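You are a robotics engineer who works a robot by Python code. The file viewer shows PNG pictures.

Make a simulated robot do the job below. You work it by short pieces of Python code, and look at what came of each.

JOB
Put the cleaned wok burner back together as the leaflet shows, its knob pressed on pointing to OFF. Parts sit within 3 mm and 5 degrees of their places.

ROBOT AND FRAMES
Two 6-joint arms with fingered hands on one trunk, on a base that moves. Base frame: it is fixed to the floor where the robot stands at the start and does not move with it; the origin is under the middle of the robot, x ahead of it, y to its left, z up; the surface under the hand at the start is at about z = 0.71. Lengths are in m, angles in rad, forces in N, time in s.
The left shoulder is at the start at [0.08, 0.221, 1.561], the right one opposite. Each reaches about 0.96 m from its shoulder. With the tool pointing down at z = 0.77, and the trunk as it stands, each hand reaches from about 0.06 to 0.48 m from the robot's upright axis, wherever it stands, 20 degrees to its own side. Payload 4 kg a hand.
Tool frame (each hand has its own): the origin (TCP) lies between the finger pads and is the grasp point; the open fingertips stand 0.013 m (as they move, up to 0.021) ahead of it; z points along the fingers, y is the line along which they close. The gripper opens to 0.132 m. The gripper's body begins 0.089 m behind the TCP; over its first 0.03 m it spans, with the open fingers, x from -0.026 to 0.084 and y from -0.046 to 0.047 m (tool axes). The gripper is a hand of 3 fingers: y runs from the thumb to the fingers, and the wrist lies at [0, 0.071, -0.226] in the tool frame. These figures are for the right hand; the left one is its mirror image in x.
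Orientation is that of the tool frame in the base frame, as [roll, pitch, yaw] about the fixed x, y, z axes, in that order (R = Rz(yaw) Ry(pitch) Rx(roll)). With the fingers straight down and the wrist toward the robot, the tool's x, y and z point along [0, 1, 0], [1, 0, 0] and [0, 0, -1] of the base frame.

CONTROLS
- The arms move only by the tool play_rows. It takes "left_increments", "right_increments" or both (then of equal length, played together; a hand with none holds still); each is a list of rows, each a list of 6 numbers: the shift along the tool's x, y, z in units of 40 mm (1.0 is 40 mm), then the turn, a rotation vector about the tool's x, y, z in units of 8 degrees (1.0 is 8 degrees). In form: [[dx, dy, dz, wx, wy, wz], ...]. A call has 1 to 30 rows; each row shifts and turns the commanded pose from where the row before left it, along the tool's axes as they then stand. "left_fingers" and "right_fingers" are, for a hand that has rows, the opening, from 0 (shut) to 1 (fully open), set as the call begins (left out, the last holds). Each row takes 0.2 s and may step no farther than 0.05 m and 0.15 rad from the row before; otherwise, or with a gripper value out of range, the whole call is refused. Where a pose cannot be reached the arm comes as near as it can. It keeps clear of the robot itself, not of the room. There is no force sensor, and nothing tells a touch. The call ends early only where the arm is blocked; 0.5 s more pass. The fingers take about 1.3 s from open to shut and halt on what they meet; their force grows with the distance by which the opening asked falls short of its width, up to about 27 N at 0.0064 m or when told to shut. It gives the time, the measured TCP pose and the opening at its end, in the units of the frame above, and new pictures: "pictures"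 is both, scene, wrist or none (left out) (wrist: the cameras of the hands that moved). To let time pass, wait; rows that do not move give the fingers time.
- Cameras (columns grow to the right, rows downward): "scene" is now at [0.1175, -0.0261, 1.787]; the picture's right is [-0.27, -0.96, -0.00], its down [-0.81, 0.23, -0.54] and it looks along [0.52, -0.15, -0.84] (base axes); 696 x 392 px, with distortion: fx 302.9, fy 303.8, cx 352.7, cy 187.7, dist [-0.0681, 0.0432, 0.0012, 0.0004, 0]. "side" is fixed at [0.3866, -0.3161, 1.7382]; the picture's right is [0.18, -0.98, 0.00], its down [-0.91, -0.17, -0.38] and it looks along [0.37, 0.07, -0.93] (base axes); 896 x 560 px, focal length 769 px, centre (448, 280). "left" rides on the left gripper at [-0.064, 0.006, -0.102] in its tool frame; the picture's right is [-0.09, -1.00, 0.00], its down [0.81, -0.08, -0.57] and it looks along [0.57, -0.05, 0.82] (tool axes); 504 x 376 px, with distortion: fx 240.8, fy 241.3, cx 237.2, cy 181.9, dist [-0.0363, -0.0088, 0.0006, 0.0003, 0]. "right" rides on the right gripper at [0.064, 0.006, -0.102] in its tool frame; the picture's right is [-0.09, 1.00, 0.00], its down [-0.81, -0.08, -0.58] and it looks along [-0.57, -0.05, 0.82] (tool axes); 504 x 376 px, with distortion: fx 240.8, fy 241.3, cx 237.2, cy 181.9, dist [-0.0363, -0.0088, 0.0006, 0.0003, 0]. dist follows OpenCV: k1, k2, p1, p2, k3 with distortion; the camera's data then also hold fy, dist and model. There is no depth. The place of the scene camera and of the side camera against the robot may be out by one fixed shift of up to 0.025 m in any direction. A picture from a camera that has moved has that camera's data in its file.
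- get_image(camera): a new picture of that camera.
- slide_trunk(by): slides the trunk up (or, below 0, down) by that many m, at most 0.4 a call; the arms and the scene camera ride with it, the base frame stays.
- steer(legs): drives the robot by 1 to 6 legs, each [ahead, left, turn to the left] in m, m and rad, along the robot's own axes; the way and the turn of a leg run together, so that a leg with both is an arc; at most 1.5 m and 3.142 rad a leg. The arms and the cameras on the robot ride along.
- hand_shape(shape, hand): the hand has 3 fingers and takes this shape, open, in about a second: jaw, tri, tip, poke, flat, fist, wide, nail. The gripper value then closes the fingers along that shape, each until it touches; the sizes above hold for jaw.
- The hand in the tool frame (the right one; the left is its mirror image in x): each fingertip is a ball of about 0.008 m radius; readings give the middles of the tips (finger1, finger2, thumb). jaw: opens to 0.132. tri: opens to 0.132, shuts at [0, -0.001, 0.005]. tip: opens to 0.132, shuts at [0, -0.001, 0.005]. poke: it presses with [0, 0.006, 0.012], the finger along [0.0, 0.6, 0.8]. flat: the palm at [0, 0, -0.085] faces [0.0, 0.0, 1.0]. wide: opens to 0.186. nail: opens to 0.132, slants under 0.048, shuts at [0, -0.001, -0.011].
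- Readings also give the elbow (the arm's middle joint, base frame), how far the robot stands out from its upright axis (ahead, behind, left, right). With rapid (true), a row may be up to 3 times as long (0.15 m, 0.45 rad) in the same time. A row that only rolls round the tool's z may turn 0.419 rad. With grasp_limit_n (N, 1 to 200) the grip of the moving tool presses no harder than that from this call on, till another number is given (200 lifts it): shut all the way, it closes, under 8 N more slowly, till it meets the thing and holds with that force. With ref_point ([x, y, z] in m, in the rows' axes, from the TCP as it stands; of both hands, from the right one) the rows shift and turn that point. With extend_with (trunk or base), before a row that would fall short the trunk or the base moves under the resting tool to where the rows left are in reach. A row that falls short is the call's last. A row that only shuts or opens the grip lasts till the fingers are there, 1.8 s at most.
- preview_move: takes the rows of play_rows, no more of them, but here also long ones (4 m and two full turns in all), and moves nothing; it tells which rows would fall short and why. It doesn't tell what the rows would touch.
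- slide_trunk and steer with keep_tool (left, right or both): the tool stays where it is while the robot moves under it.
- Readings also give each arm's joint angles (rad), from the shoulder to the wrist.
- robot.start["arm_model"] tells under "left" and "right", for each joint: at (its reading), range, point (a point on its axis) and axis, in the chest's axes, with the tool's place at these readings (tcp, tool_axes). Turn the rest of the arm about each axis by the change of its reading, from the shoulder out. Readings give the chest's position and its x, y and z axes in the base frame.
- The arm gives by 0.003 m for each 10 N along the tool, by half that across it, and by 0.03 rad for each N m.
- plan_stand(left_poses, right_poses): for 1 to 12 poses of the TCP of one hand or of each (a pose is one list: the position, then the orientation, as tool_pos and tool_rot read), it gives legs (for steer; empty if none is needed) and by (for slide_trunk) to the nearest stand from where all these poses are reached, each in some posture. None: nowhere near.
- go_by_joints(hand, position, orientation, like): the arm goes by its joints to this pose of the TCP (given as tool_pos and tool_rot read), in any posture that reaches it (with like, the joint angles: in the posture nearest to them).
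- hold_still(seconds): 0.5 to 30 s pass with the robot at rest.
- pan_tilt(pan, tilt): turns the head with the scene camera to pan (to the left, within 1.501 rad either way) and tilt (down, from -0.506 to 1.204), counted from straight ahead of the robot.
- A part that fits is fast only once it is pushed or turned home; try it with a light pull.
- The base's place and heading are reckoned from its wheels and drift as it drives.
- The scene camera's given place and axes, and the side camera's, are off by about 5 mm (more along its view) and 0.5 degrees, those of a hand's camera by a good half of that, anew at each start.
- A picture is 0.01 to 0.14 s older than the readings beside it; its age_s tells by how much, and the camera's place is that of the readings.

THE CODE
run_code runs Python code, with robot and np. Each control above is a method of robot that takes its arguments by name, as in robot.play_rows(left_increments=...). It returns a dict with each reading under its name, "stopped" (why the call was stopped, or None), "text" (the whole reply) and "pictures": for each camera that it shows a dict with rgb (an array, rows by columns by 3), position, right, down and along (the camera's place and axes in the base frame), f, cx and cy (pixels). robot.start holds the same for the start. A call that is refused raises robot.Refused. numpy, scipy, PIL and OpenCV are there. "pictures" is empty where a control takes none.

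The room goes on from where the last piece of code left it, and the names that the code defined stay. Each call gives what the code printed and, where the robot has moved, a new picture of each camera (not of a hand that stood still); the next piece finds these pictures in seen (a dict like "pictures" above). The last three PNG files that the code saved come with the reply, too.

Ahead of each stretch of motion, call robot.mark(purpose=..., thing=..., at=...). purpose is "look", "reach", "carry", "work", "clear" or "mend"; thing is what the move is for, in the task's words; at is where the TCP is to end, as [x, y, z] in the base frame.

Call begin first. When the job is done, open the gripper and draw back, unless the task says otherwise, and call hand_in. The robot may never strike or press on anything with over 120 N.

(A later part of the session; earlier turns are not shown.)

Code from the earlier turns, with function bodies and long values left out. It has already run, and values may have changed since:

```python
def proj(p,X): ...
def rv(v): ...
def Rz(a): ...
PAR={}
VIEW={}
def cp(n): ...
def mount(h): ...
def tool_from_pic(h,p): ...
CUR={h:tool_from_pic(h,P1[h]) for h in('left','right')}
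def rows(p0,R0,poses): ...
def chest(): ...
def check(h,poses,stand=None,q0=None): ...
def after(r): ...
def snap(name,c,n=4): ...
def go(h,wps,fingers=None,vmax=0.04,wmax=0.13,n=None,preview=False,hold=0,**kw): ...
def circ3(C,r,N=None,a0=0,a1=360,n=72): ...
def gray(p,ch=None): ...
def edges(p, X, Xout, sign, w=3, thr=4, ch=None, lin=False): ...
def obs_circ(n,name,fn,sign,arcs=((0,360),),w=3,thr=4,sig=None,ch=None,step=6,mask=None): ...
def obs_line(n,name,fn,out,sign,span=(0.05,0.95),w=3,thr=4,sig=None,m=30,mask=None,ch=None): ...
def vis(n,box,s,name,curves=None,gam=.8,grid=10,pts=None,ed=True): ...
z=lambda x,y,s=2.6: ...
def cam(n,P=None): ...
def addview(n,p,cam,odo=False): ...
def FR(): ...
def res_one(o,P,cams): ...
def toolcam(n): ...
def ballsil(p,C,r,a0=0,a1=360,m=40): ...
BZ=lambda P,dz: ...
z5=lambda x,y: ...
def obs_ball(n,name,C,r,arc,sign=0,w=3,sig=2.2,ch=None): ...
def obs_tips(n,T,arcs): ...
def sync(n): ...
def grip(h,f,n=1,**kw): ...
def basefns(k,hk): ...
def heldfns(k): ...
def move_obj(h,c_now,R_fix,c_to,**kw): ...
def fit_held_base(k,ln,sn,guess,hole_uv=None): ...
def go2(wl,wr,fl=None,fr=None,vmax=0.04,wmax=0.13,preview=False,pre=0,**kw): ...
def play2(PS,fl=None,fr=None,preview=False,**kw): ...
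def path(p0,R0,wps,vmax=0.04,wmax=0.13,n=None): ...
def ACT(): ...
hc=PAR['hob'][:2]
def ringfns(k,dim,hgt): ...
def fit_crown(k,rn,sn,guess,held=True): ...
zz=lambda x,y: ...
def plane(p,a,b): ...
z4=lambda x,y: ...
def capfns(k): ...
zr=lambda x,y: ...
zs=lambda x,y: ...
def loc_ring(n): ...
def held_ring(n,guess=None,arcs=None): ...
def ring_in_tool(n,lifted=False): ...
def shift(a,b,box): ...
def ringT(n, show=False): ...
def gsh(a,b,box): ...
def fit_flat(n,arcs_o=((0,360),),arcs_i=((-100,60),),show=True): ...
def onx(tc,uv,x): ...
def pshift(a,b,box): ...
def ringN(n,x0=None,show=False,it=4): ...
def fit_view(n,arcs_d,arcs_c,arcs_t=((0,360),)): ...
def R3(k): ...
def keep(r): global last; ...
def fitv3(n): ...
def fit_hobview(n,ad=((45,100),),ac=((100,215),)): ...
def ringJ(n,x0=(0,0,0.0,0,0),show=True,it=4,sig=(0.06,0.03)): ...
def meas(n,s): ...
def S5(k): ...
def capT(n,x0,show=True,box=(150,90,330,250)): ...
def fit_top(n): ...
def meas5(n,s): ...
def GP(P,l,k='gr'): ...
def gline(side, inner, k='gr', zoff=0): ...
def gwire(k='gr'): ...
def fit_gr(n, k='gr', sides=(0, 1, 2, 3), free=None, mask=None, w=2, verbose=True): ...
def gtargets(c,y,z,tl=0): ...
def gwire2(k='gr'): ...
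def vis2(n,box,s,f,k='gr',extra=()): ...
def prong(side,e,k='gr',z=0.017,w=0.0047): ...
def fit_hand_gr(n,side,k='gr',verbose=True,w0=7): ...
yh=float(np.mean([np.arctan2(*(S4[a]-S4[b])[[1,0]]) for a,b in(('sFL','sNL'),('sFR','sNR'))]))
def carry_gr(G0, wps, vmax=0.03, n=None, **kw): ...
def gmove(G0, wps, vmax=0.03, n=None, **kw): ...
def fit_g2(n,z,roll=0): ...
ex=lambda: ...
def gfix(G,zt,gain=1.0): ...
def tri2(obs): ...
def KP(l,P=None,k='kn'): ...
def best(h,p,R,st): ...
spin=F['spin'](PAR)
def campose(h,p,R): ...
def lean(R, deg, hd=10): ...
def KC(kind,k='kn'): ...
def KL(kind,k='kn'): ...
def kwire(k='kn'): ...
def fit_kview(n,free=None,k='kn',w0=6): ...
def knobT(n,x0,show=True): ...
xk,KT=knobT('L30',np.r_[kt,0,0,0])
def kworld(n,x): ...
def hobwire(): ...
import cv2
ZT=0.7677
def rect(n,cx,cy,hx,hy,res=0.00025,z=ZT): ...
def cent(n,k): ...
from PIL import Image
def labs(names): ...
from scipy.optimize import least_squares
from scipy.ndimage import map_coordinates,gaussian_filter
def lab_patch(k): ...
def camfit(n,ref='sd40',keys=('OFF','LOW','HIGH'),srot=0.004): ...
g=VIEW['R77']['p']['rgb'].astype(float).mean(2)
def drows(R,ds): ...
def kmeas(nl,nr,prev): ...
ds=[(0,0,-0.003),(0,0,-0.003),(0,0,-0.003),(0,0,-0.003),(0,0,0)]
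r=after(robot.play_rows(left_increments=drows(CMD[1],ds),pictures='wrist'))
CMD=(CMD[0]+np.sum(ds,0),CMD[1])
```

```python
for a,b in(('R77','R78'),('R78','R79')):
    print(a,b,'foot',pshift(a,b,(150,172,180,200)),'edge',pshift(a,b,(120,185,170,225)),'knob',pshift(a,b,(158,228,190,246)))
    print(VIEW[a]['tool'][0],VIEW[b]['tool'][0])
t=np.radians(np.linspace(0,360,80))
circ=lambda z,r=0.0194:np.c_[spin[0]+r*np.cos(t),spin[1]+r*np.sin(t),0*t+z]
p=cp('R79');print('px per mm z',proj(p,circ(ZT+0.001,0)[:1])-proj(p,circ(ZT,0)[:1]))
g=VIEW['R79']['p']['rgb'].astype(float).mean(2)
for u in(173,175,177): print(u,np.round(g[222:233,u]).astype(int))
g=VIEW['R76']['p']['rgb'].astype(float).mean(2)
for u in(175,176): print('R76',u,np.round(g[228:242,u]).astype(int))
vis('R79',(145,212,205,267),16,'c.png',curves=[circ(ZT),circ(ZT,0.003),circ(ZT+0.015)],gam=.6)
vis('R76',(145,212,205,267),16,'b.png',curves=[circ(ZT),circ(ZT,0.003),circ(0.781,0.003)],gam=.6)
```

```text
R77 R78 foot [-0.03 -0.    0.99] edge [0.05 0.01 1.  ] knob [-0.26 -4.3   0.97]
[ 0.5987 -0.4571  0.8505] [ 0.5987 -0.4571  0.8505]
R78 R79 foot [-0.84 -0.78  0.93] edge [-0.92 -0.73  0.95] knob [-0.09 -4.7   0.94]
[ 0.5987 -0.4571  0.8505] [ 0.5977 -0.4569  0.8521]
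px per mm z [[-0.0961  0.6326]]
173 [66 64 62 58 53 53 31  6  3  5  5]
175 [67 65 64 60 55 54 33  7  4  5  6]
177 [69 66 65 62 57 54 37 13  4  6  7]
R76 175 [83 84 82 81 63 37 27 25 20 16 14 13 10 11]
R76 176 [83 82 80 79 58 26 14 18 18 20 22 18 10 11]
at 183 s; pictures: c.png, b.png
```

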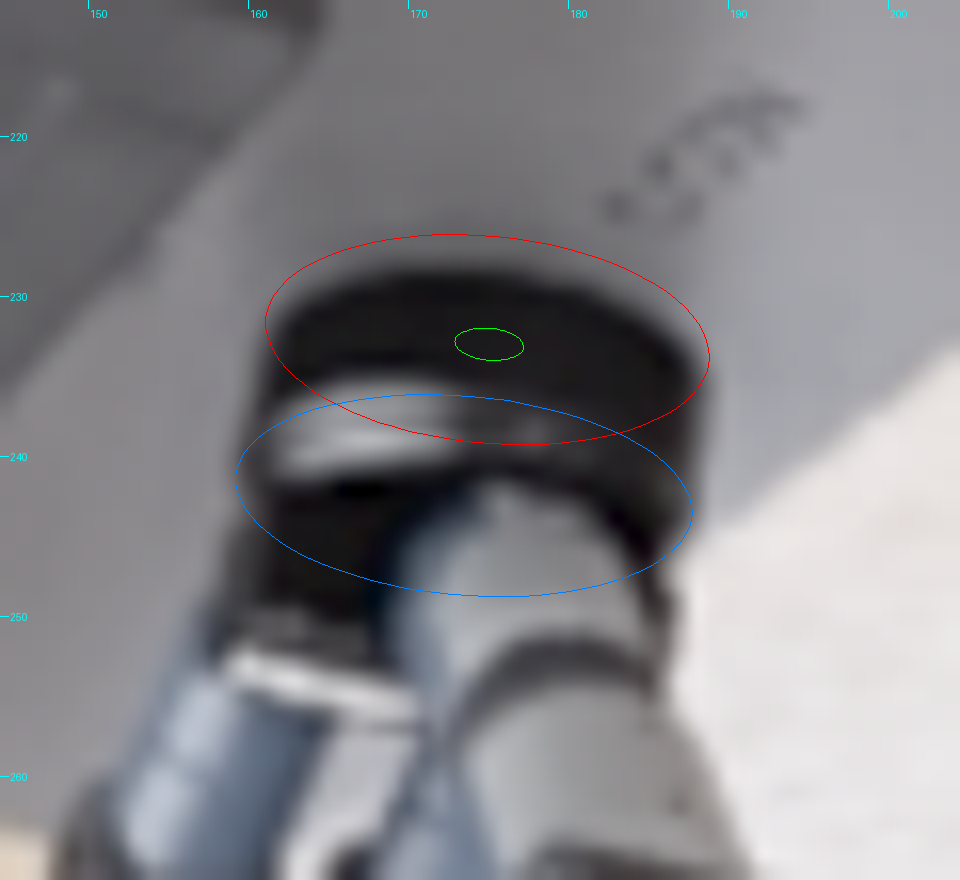

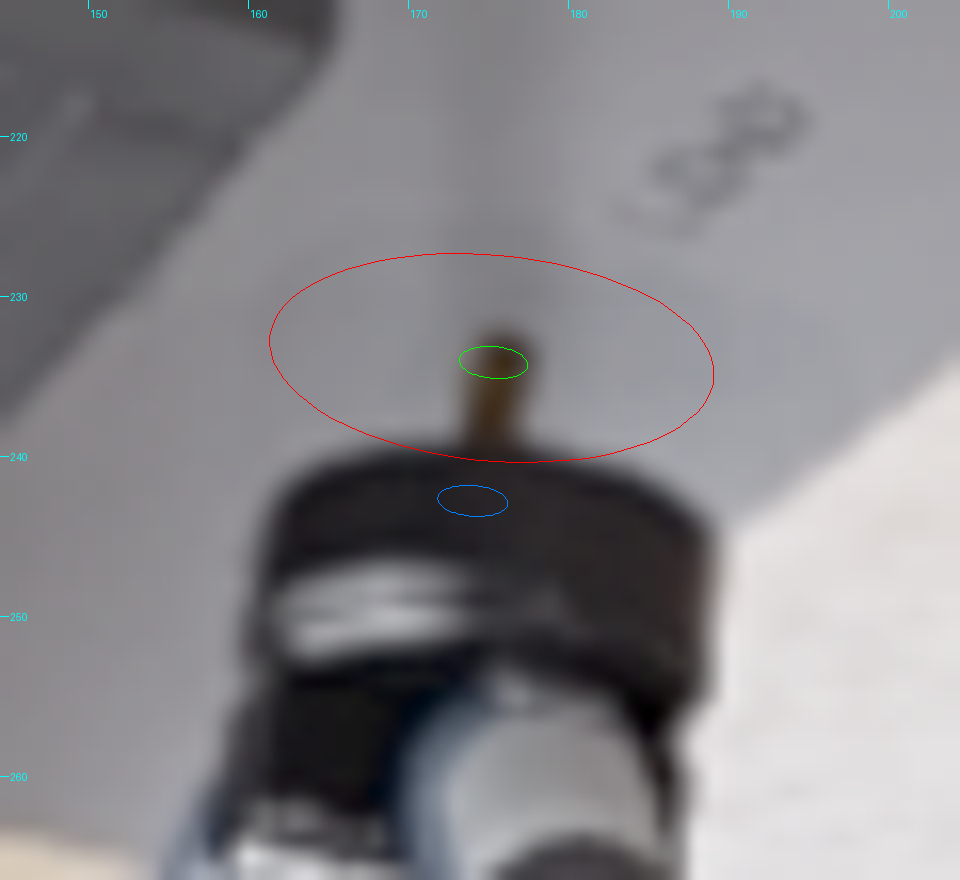

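```python
robot.mark(purpose="work",thing="knob",at=[0.5642,-0.2235,0.798])
ds=[(0,0,-0.0025),(0,0,-0.0025),(0,0,0)]
r=after(robot.play_rows(left_increments=drows(CMD[1],ds),pictures='wrist'))
CMD=(CMD[0]+np.sum(ds,0),CMD[1])
print(r['time'],CUR['left'][0],'cmd',CMD[0],'meas-cmd mm',np.round((CUR['left'][0]-CMD[0])*1000,1),r['left_grip_width'])
xk2=kmeas('L36','R80','R79')
a,b='R79','R80'
print(a,b,'foot',pshift(a,b,(150,172,180,200)),'edge',pshift(a,b,(120,185,170,225)),'knob',pshift(a,b,(158,224,190,240)))
knobT('L36',xk)
```

```text
183.4 [ 0.564  -0.2257  0.7997] cmd [ 0.5659 -0.2258  0.789 ] meas-cmd mm [-1.9  0.  10.7] 0.014
L36 [14, 4, 10, 10] bottom centre mm [-0.63  0.14 30.26] rot deg [ 1.63 -0.15  0.09]
knob-spin mm [ -0.01   0.26 -11.42] above hob mm 1.9 axis [ 0.007  0.008 -1.   ] mark heading -6.78
right shift [-0.24 -0.37  0.98]
R79 R80 foot [-0.3  -0.4   0.94] edge [-0.25 -0.46  0.97] knob [-0.22 -0.27  0.98]
L36 [14, 4, 10, 10] bottom centre mm [-0.63  0.14 30.26] rot deg [ 1.63 -0.15  0.09]
at 183 s; pictures: scene, side, c.png, a.png
```

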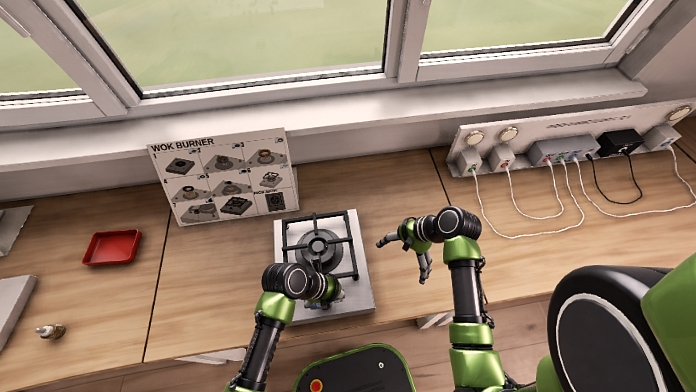

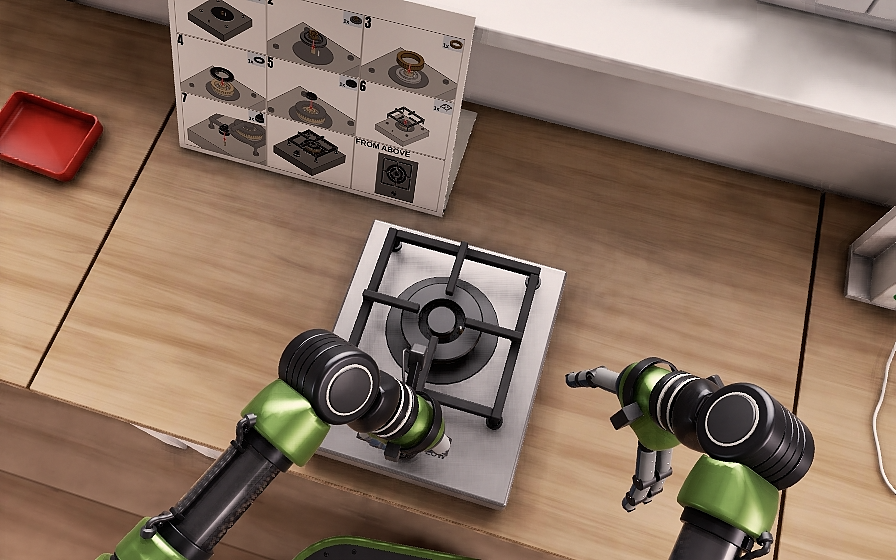

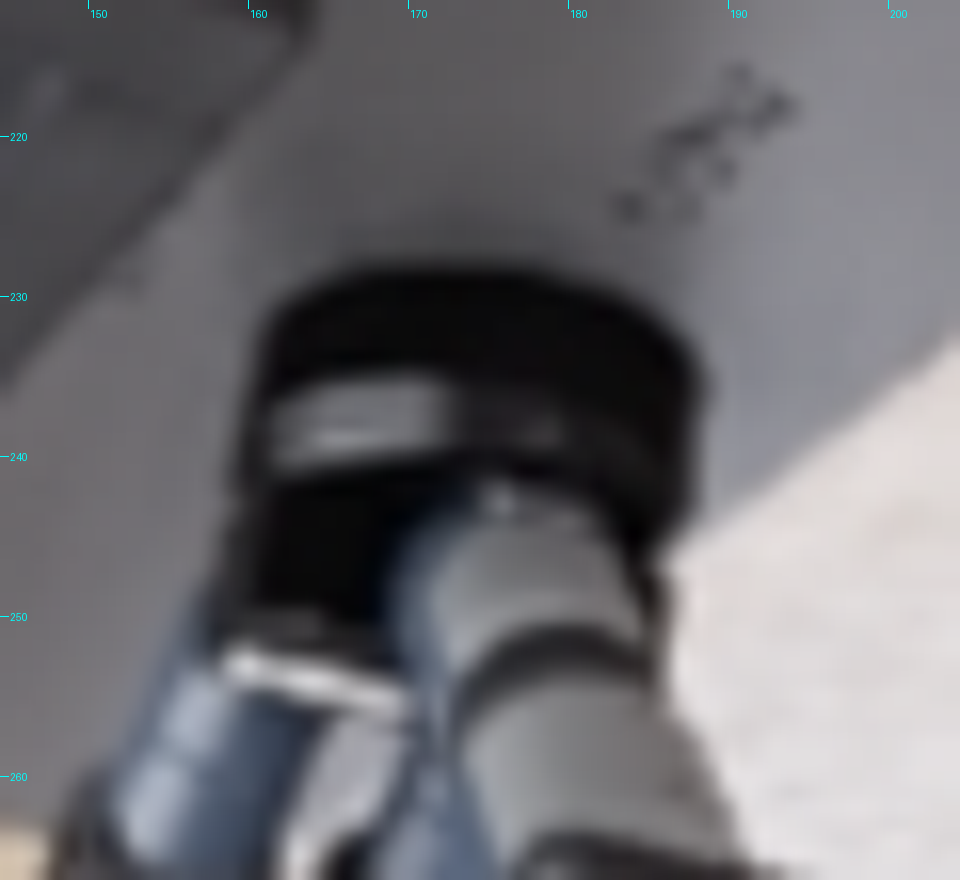

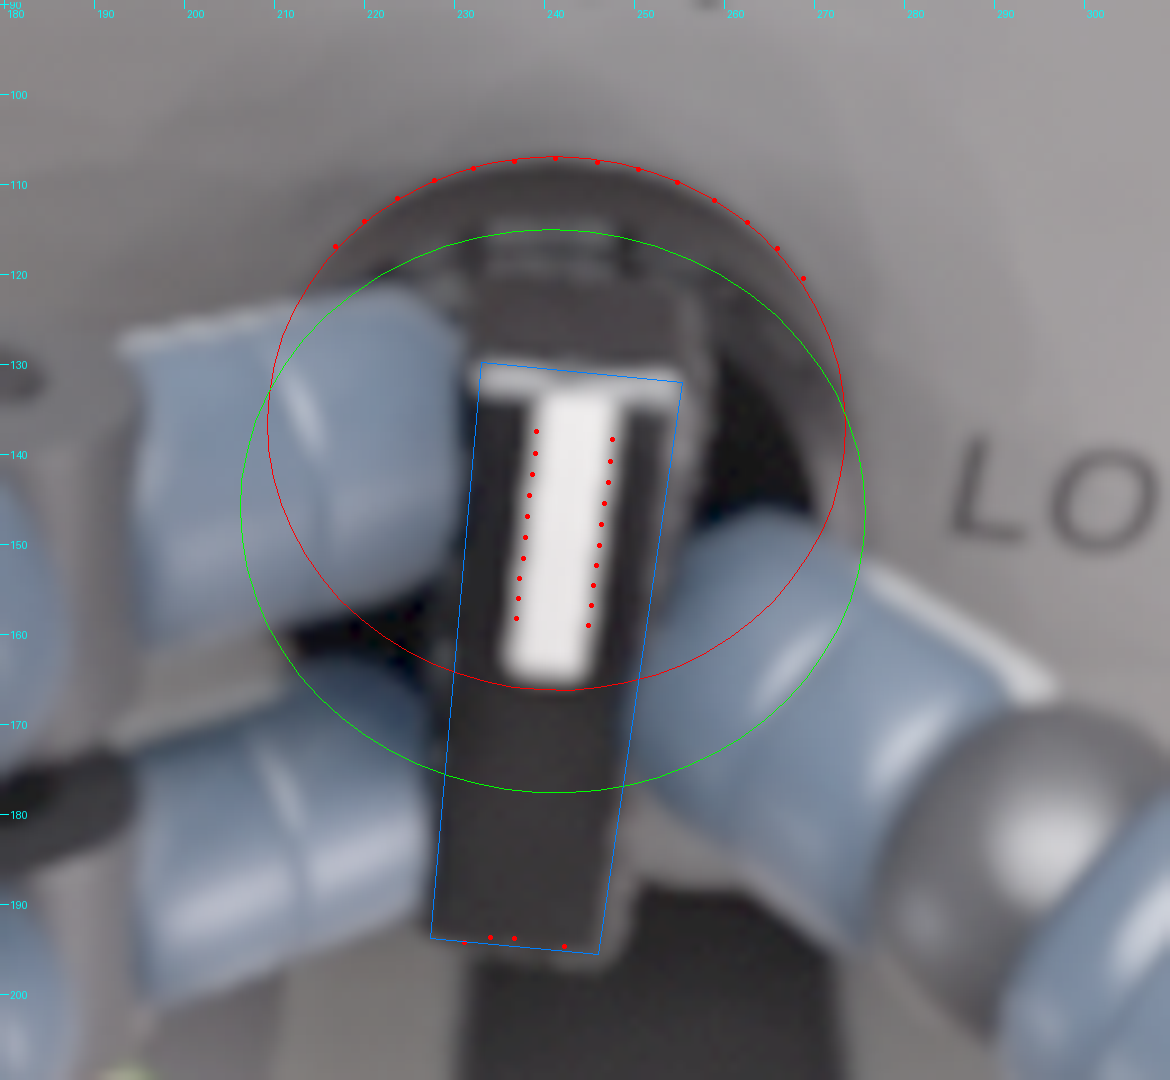

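```python
robot.mark(purpose="work",thing="knob",at=[0.5642,-0.2238,0.804])
ds=[(-0.0002,0.0003,0.005),(-0.0002,0.0003,0.005)]
r=after(robot.play_rows(left_increments=drows(CMD[1],ds)))
CMD=(CMD[0]+np.sum(ds,0),CMD[1])
ds=[(0,0,0.001),(0,0,0.002),(0,0,0.002)]
r=after(robot.play_rows(left_increments=drows(CMD[1],ds),left_fingers=0.0,grasp_limit_n=3,pictures='wrist'))
CMD=(CMD[0]+np.sum(ds,0),CMD[1])
print(r['time'],CUR['left'][0],'cmd',CMD[0],'meas-cmd mm',np.round((CUR['left'][0]-CMD[0])*1000,1),r['left_grip_width'])
xk2=kmeas('L37','R81','R80')
a,b='R80','R81'
print(a,b,'foot',pshift(a,b,(150,172,180,200)),'edge',pshift(a,b,(120,185,170,225)),'knob',pshift(a,b,(158,224,190,240)))
knobT('L37',xk)
```

```text
185.5 [ 0.5636 -0.2237  0.8022] cmd [ 0.5655 -0.2252  0.804 ] meas-cmd mm [-1.9  1.5 -1.9] 0.0132
L37 [14, 4, 10, 10] bottom centre mm [-0.93 -1.65 32.22] rot deg [2.24 0.09 0.09]
knob-spin mm [ -0.24   0.03 -10.43] above hob mm 2.9 axis [-0.002  0.002 -1.   ] mark heading -6.78
right shift [1.1  1.42 0.97]
R80 R81 foot [1.2  1.09 0.95] edge [1.08 1.13 0.97] knob [0.93 1.18 0.99]
L37 [14, 4, 10, 10] bottom centre mm [-0.93 -1.65 32.22] rot deg [2.24 0.09 0.09]
at 186 s; pictures: scene, left, side, c.png, a.png
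```

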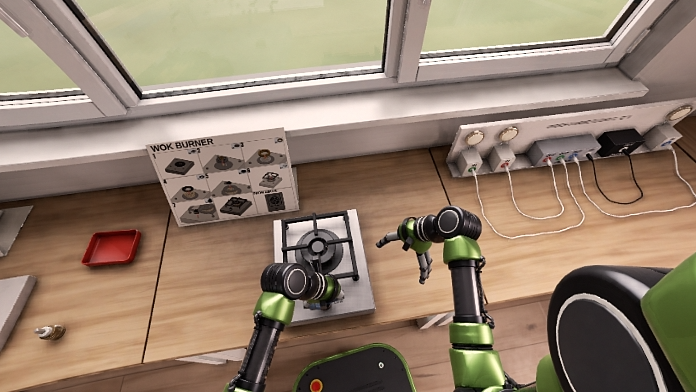

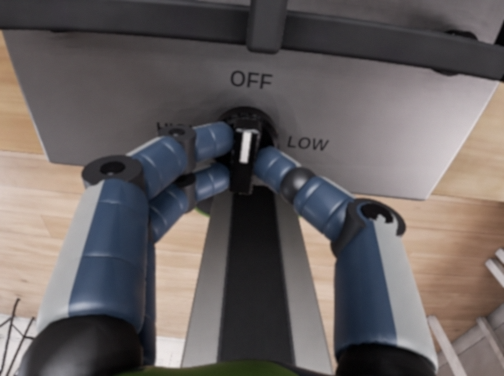

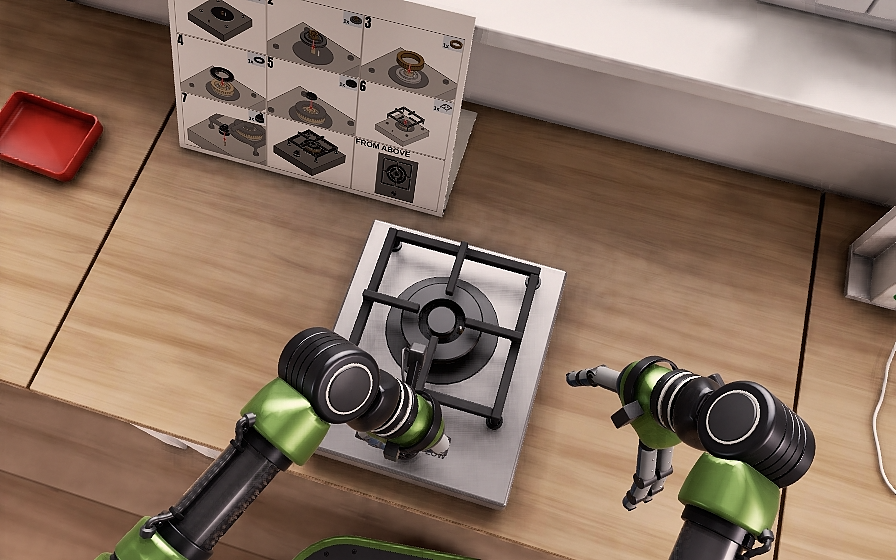

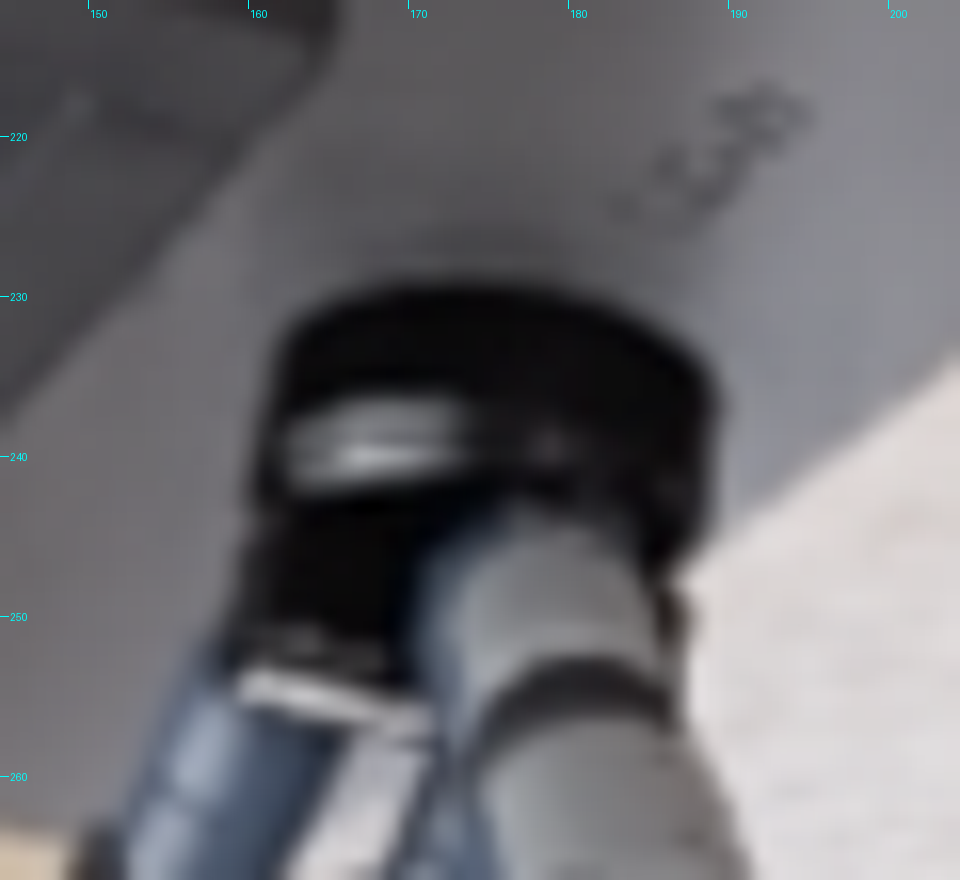

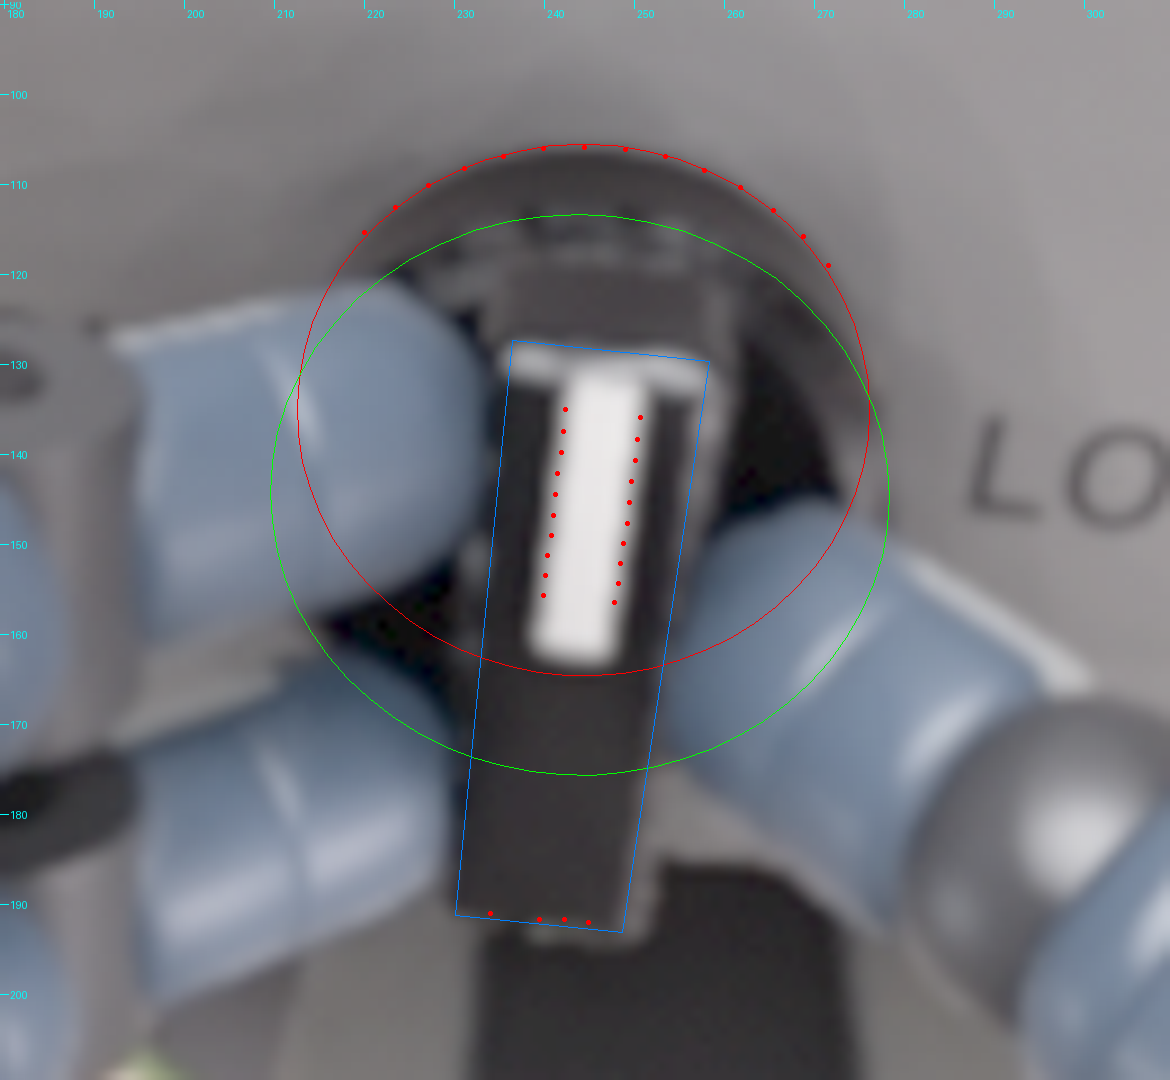

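```python
p,R=CUR['left']
end=np.array([0.53,-0.07,0.94])
robot.mark(purpose="clear",thing="knob",at=end.tolist())
pts=[p+np.array(d) for d in[(0,0,0.006),(0,0,0.020),(0,0,0.042),(-0.002,0.005,0.070),(-0.007,0.020,0.097),(-0.014,0.048,0.118),(-0.022,0.085,0.130),(-0.029,0.122,0.136),(-0.033,0.145,0.138)]]+[end]
rw=rows(p,R,[(q,R) for q in pts])
tx=robot.preview_move(left_increments=rw)['text'];print(tx)
if 'every row is in reach' in tx:
    r=after(robot.play_rows(left_increments=rw,left_fingers=1.0,pictures='wrist'))
    print(r['time'],CUR['left'][0],r['left_grip_width'])
    snap('L38','left',6);snap('R82','right',6);snap('sd46','side',8);snap('sc8','scene',4)
    a,b='R81','R82'
    print(a,b,'foot',pshift(a,b,(150,172,180,200)),'knob',pshift(a,b,(158,224,190,240)))
    vis('sd46',(300,200,580,520),3.4,'a.png',gam=.7)
    vis('R82',(0,100,300,376),3.5,'b.png',gam=.7)
```

```text
every row is in reach
left fingertips at the last pose, as now bent (base frame): [[0.543, -0.058, 0.937], [0.519, -0.056, 0.938], [0.528, -0.084, 0.938]]
188.1 [ 0.5293 -0.0697  0.9426] 0.1316
R81 R82 foot [-0.07 -0.18  0.96] knob [-0.11 -0.06  1.  ]
at 188 s; pictures: scene, left, side, a.png, b.png
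```

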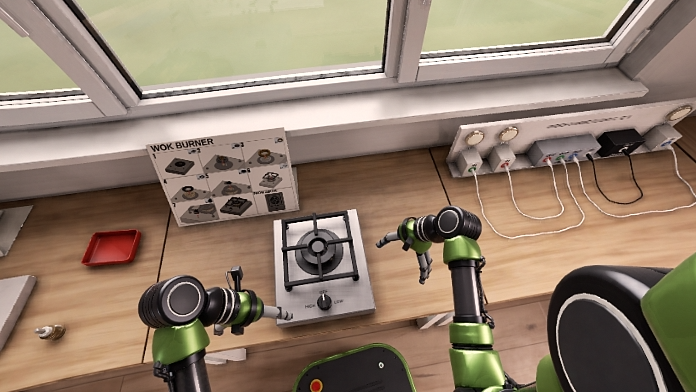

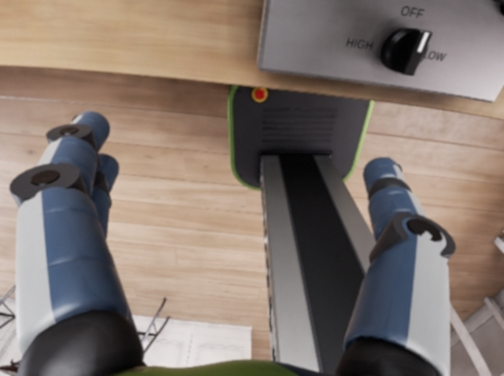

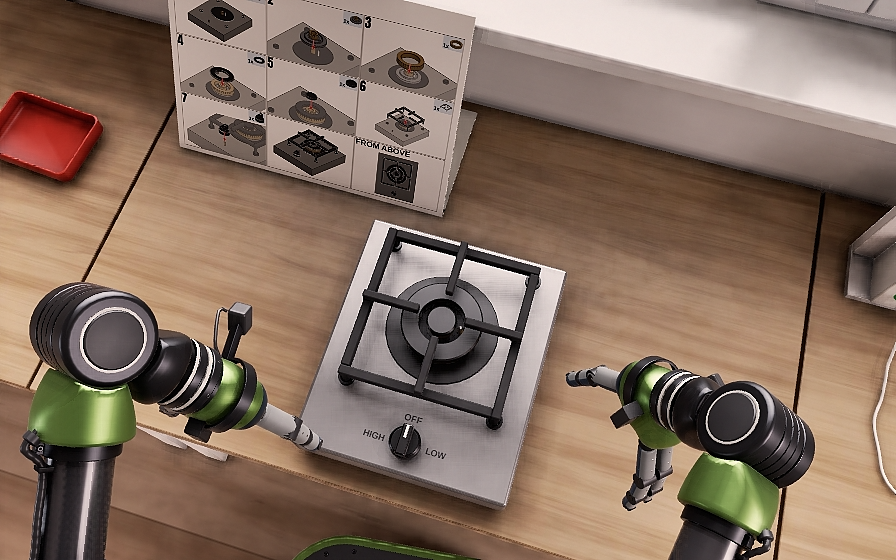

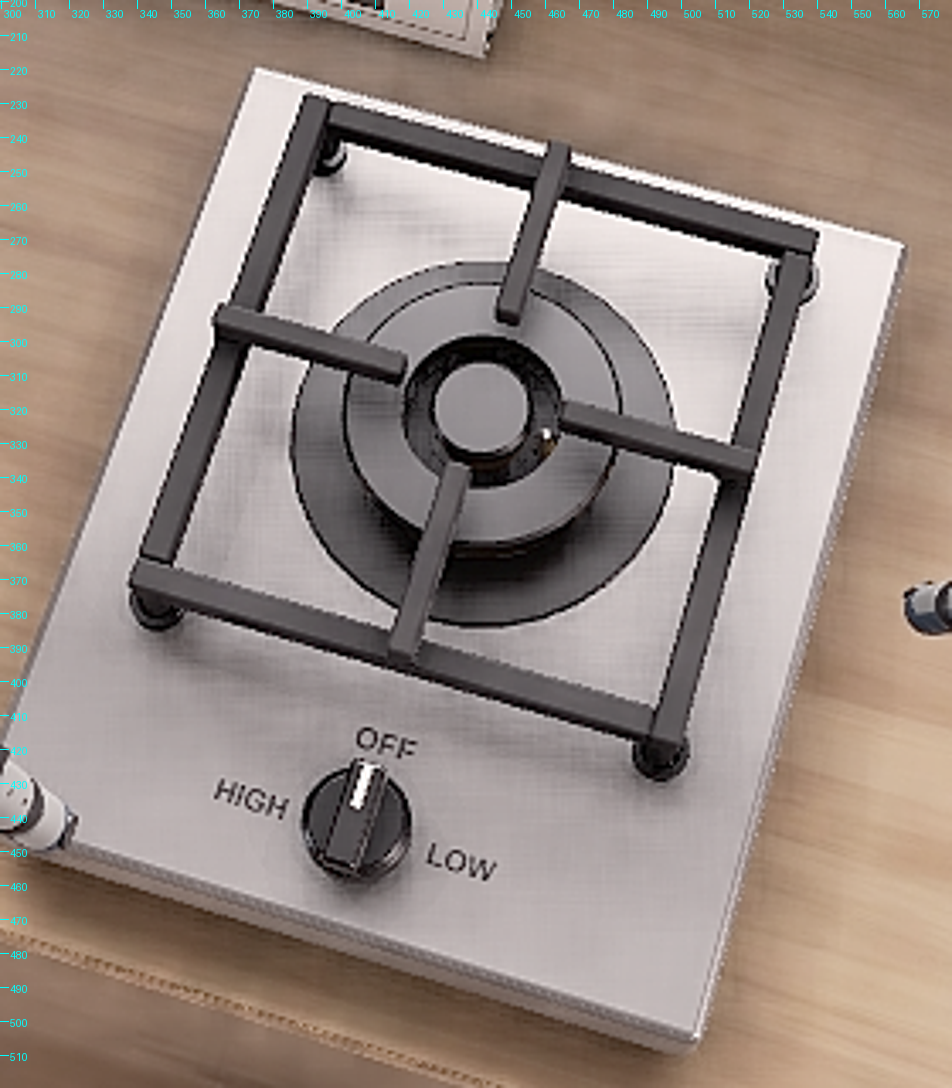

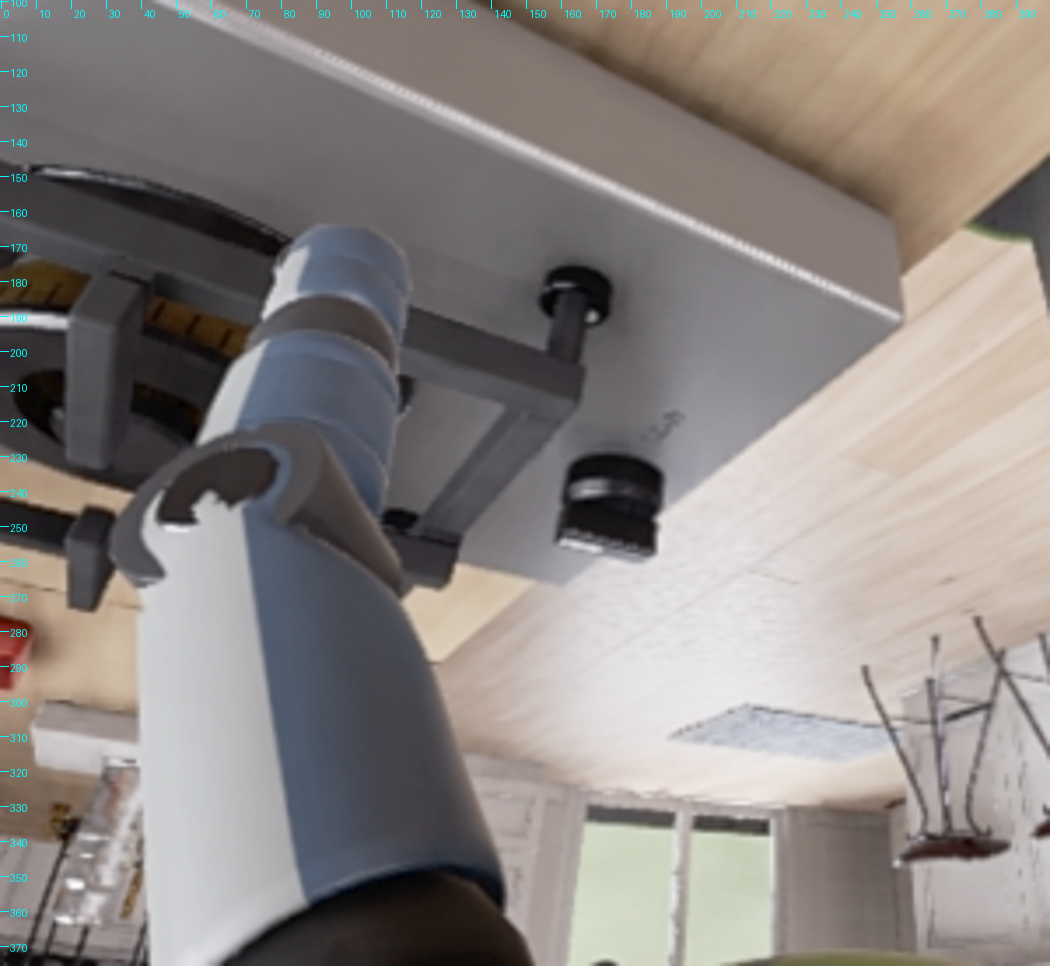

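```python
ims=[]
for n in('sd46','L38'):
    im,X,Y=rect(n,-0.1567,0,0.035,0.035,res=0.000125,z=ZT+0.002+0.031)
    m=(np.hypot(X+0.1567,Y)<0.021)&(np.abs(Y)<0.008)&(X>-0.158)&(X<-0.141)
    w=np.clip(im-0.7*im[m].max(),0,None)*m
    xs=X[:,0];ok=w.sum(1)>0.4*w.sum(1).max();yc=(w*Y).sum(1)[ok]/w.sum(1)[ok]
    print(n,'mark angle to OFF deg %.1f'%np.degrees(np.arctan(np.polyfit(xs[ok],yc,1)[0])),'y mm %.1f'%(yc.mean()*1000))
    i8=cv2.cvtColor(np.clip(255*(np.clip(im,0,255)/255)**.6,0,255).astype(np.uint8),cv2.COLOR_GRAY2RGB)
    for c_ in(280-52,280,280+52): cv2.line(i8,(c_,0),(c_,559),(255,0,0),1)
    ims.append(i8)
Image.fromarray(np.hstack(ims)).save('a.png')
for nm,bx in dict(caps=(410,292,475,350),far=(380,222,410,255),near=(478,400,510,432),hob=(540,260,570,290),leaflet=(350,140,430,200),tray=(0,95,100,180)).items():
    print(nm,pshift('sd40','sd46',bx))
for h in('left','right'):
    for q in r[h+'_fingertips'] if not isinstance(r[h+'_fingertips'],dict) else r[h+'_fingertips'].values():
        print(h,np.round(np.r_[Rz(yh)[:2,:2].T@(np.array(q[:2])-hc),q[2]-ZT],3))
print(r['left_grip_width'],r['right_grip_width'])
vis('sd46',(165,0,480,220),4,'b.png',gam=.7)
```

```text
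sd46 mark angle to OFF deg -0.4 y mm -0.1
L38 mark angle to OFF deg -0.3 y mm -2.3
caps [-0.  0.  1.]
far [0.01 0.   1.  ]
near [ 0.02 -0.01  1.  ]
hob [ 0.08 -0.01  1.  ]
leaflet [0. 0. 1.]
Traceback (most recent call last):
  File "code156", line 13, in <module>
    print(nm,pshift('sd40','sd46',bx))
             ~~~~~~^^^^^^^^^^^^^^^^^^
  File "code75", line 8, in pshift
    T=A[y0:y1,x0:x1];S=B[y0-m:y1+m,x0-m:x1+m];M=cv2.matchTemplate(S,T,cv2.TM_CCOEFF_NORMED);j,i=np.unravel_index(M.argmax(),M.shape)
                                                ~~~~~~~~~~~~~~~~~^^^^^^^^^^^^^^^^^^^^^^^^^^
cv2.error: OpenCV(4.12.0) /io/opencv/modules/imgproc/src/templmatch.cpp:1179: error: (-215:Assertion failed) _img.size().height <= _templ.size().height && _img.size().width <= _templ.size().width in function 'matchTemplate'
at 188 s; pictures: a.png
```

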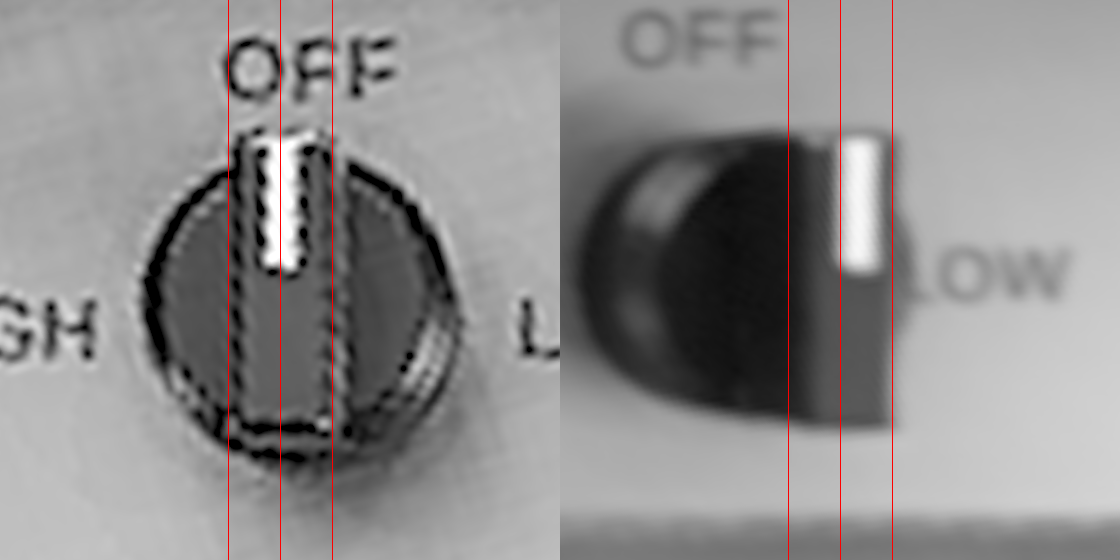

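```python
for h in('left','right'):
    ft=r[h+'_fingertips']
    for q in (ft.values() if isinstance(ft,dict) else ft):
        print(h,np.round(np.r_[Rz(yh)[:2,:2].T@(np.array(q[:2])-hc),q[2]-ZT],3))
print(r['left_grip_width'],r['right_grip_width'])
vis('sd46',(165,0,480,220),4,'b.png',gam=.7)
```

```text
left [-0.763  0.23  -0.763]
left [-0.74   0.233 -0.762]
left [-0.734  0.083 -0.764]
right [-0.739  0.232 -0.763]
right [-0.763  0.231 -0.762]
right [-0.734  0.084 -0.764]
0.1316 0.1311
at 188 s; pictures: b.png
```

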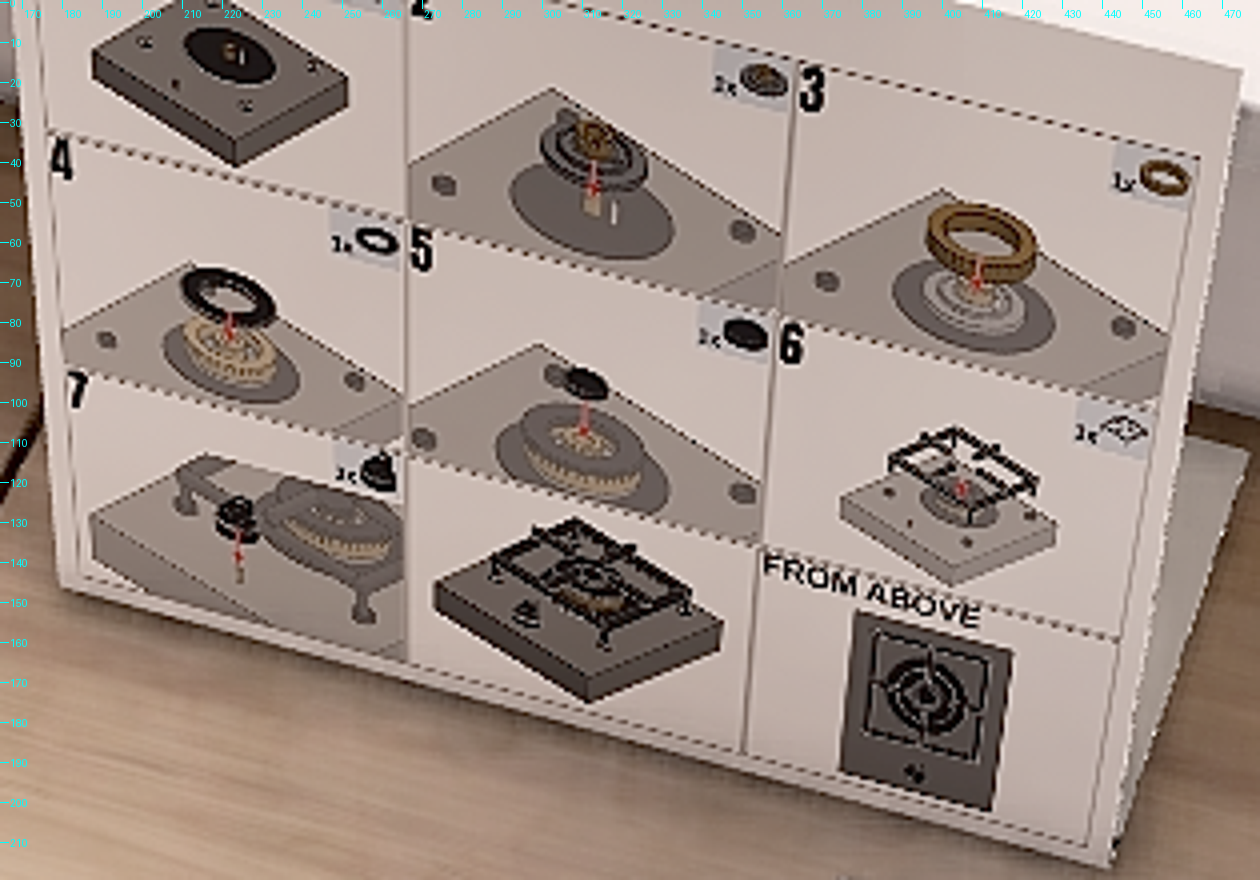

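```python
for h in('left','right'):
    ft=r[h+'_fingertips'];p,R=CUR[h]
    for q in (ft.values() if isinstance(ft,dict) else ft):
        q=p+R@np.array(q);print(h,'hob-local',np.round(np.r_[Rz(yh)[:2,:2].T@(q[:2]-hc),q[2]-ZT],3))
print({k:np.round(v,4) for k,v in PAR.items() if k.startswith(('g','h'))})
```

```text
left hob-local [-0.198  0.223  0.173]
left hob-local [-0.221  0.224  0.172]
left hob-local [-0.209  0.075  0.168]
right hob-local [-0.144 -0.284  0.075]
right hob-local [-0.161 -0.267  0.08 ]
right hob-local [-0.041 -0.177  0.079]
{'hob': array([ 0.7199, -0.2423,  0.7677, -0.115 ]), 'hobdim': array([ 0.1278, -0.1924,  0.1371]), 'hole': array([ 0.0254, -0.9747]), 'hole2': array([-1.0489]), 'hb1': array([ 0.7211, -0.2436,  0.8344,  0.0011,  0.031 , -1.6901]), 'hb2': array([ 0.7204, -0.2427,  0.8237,  0.0032,  0.0105, -1.686 ]), 'hb3': array([ 0.721 , -0.2421,  0.8069,  0.0016,  0.0141, -1.686 ]), 'hb4': array([ 0.7207, -0.242 ,  0.7993,  0.0018,  0.0076, -1.686 ]), 'hc1': array([ 0.718 , -0.2422,  0.8266,  0.0103,  0.0083]), 'hc2': array([ 0.7191, -0.2424,  0.8042,  0.0045, -0.0031]), 'hc3': array([ 0.7202, -0.2426,  0.7956,  0.0059,  0.0019]), 'hr0': array([ 0.9571, -0.4327,  0.7544,  0.008 , -0.0138]), 'hr1': array([ 0.7187, -0.2402,  0.8182,  0.    ,  0.    ]), 'hr': array([ 0.9311, -0.3774,  0.7321,  0.0012,  0.0058]), 'gr': array([ 0.734 , -0.5585,  0.7509,  0.066 ,  0.001 , -0.0011]), 'grs': array([0.0982, 0.0057]), 'g2': array([ 0.7203, -0.2425,  0.8095, -0.1108,  0.0012, -0.0018])}
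at 188 s; pictures: none, as the robot has not moved
```

Request:
hand_in()

```text
Handed in.
```

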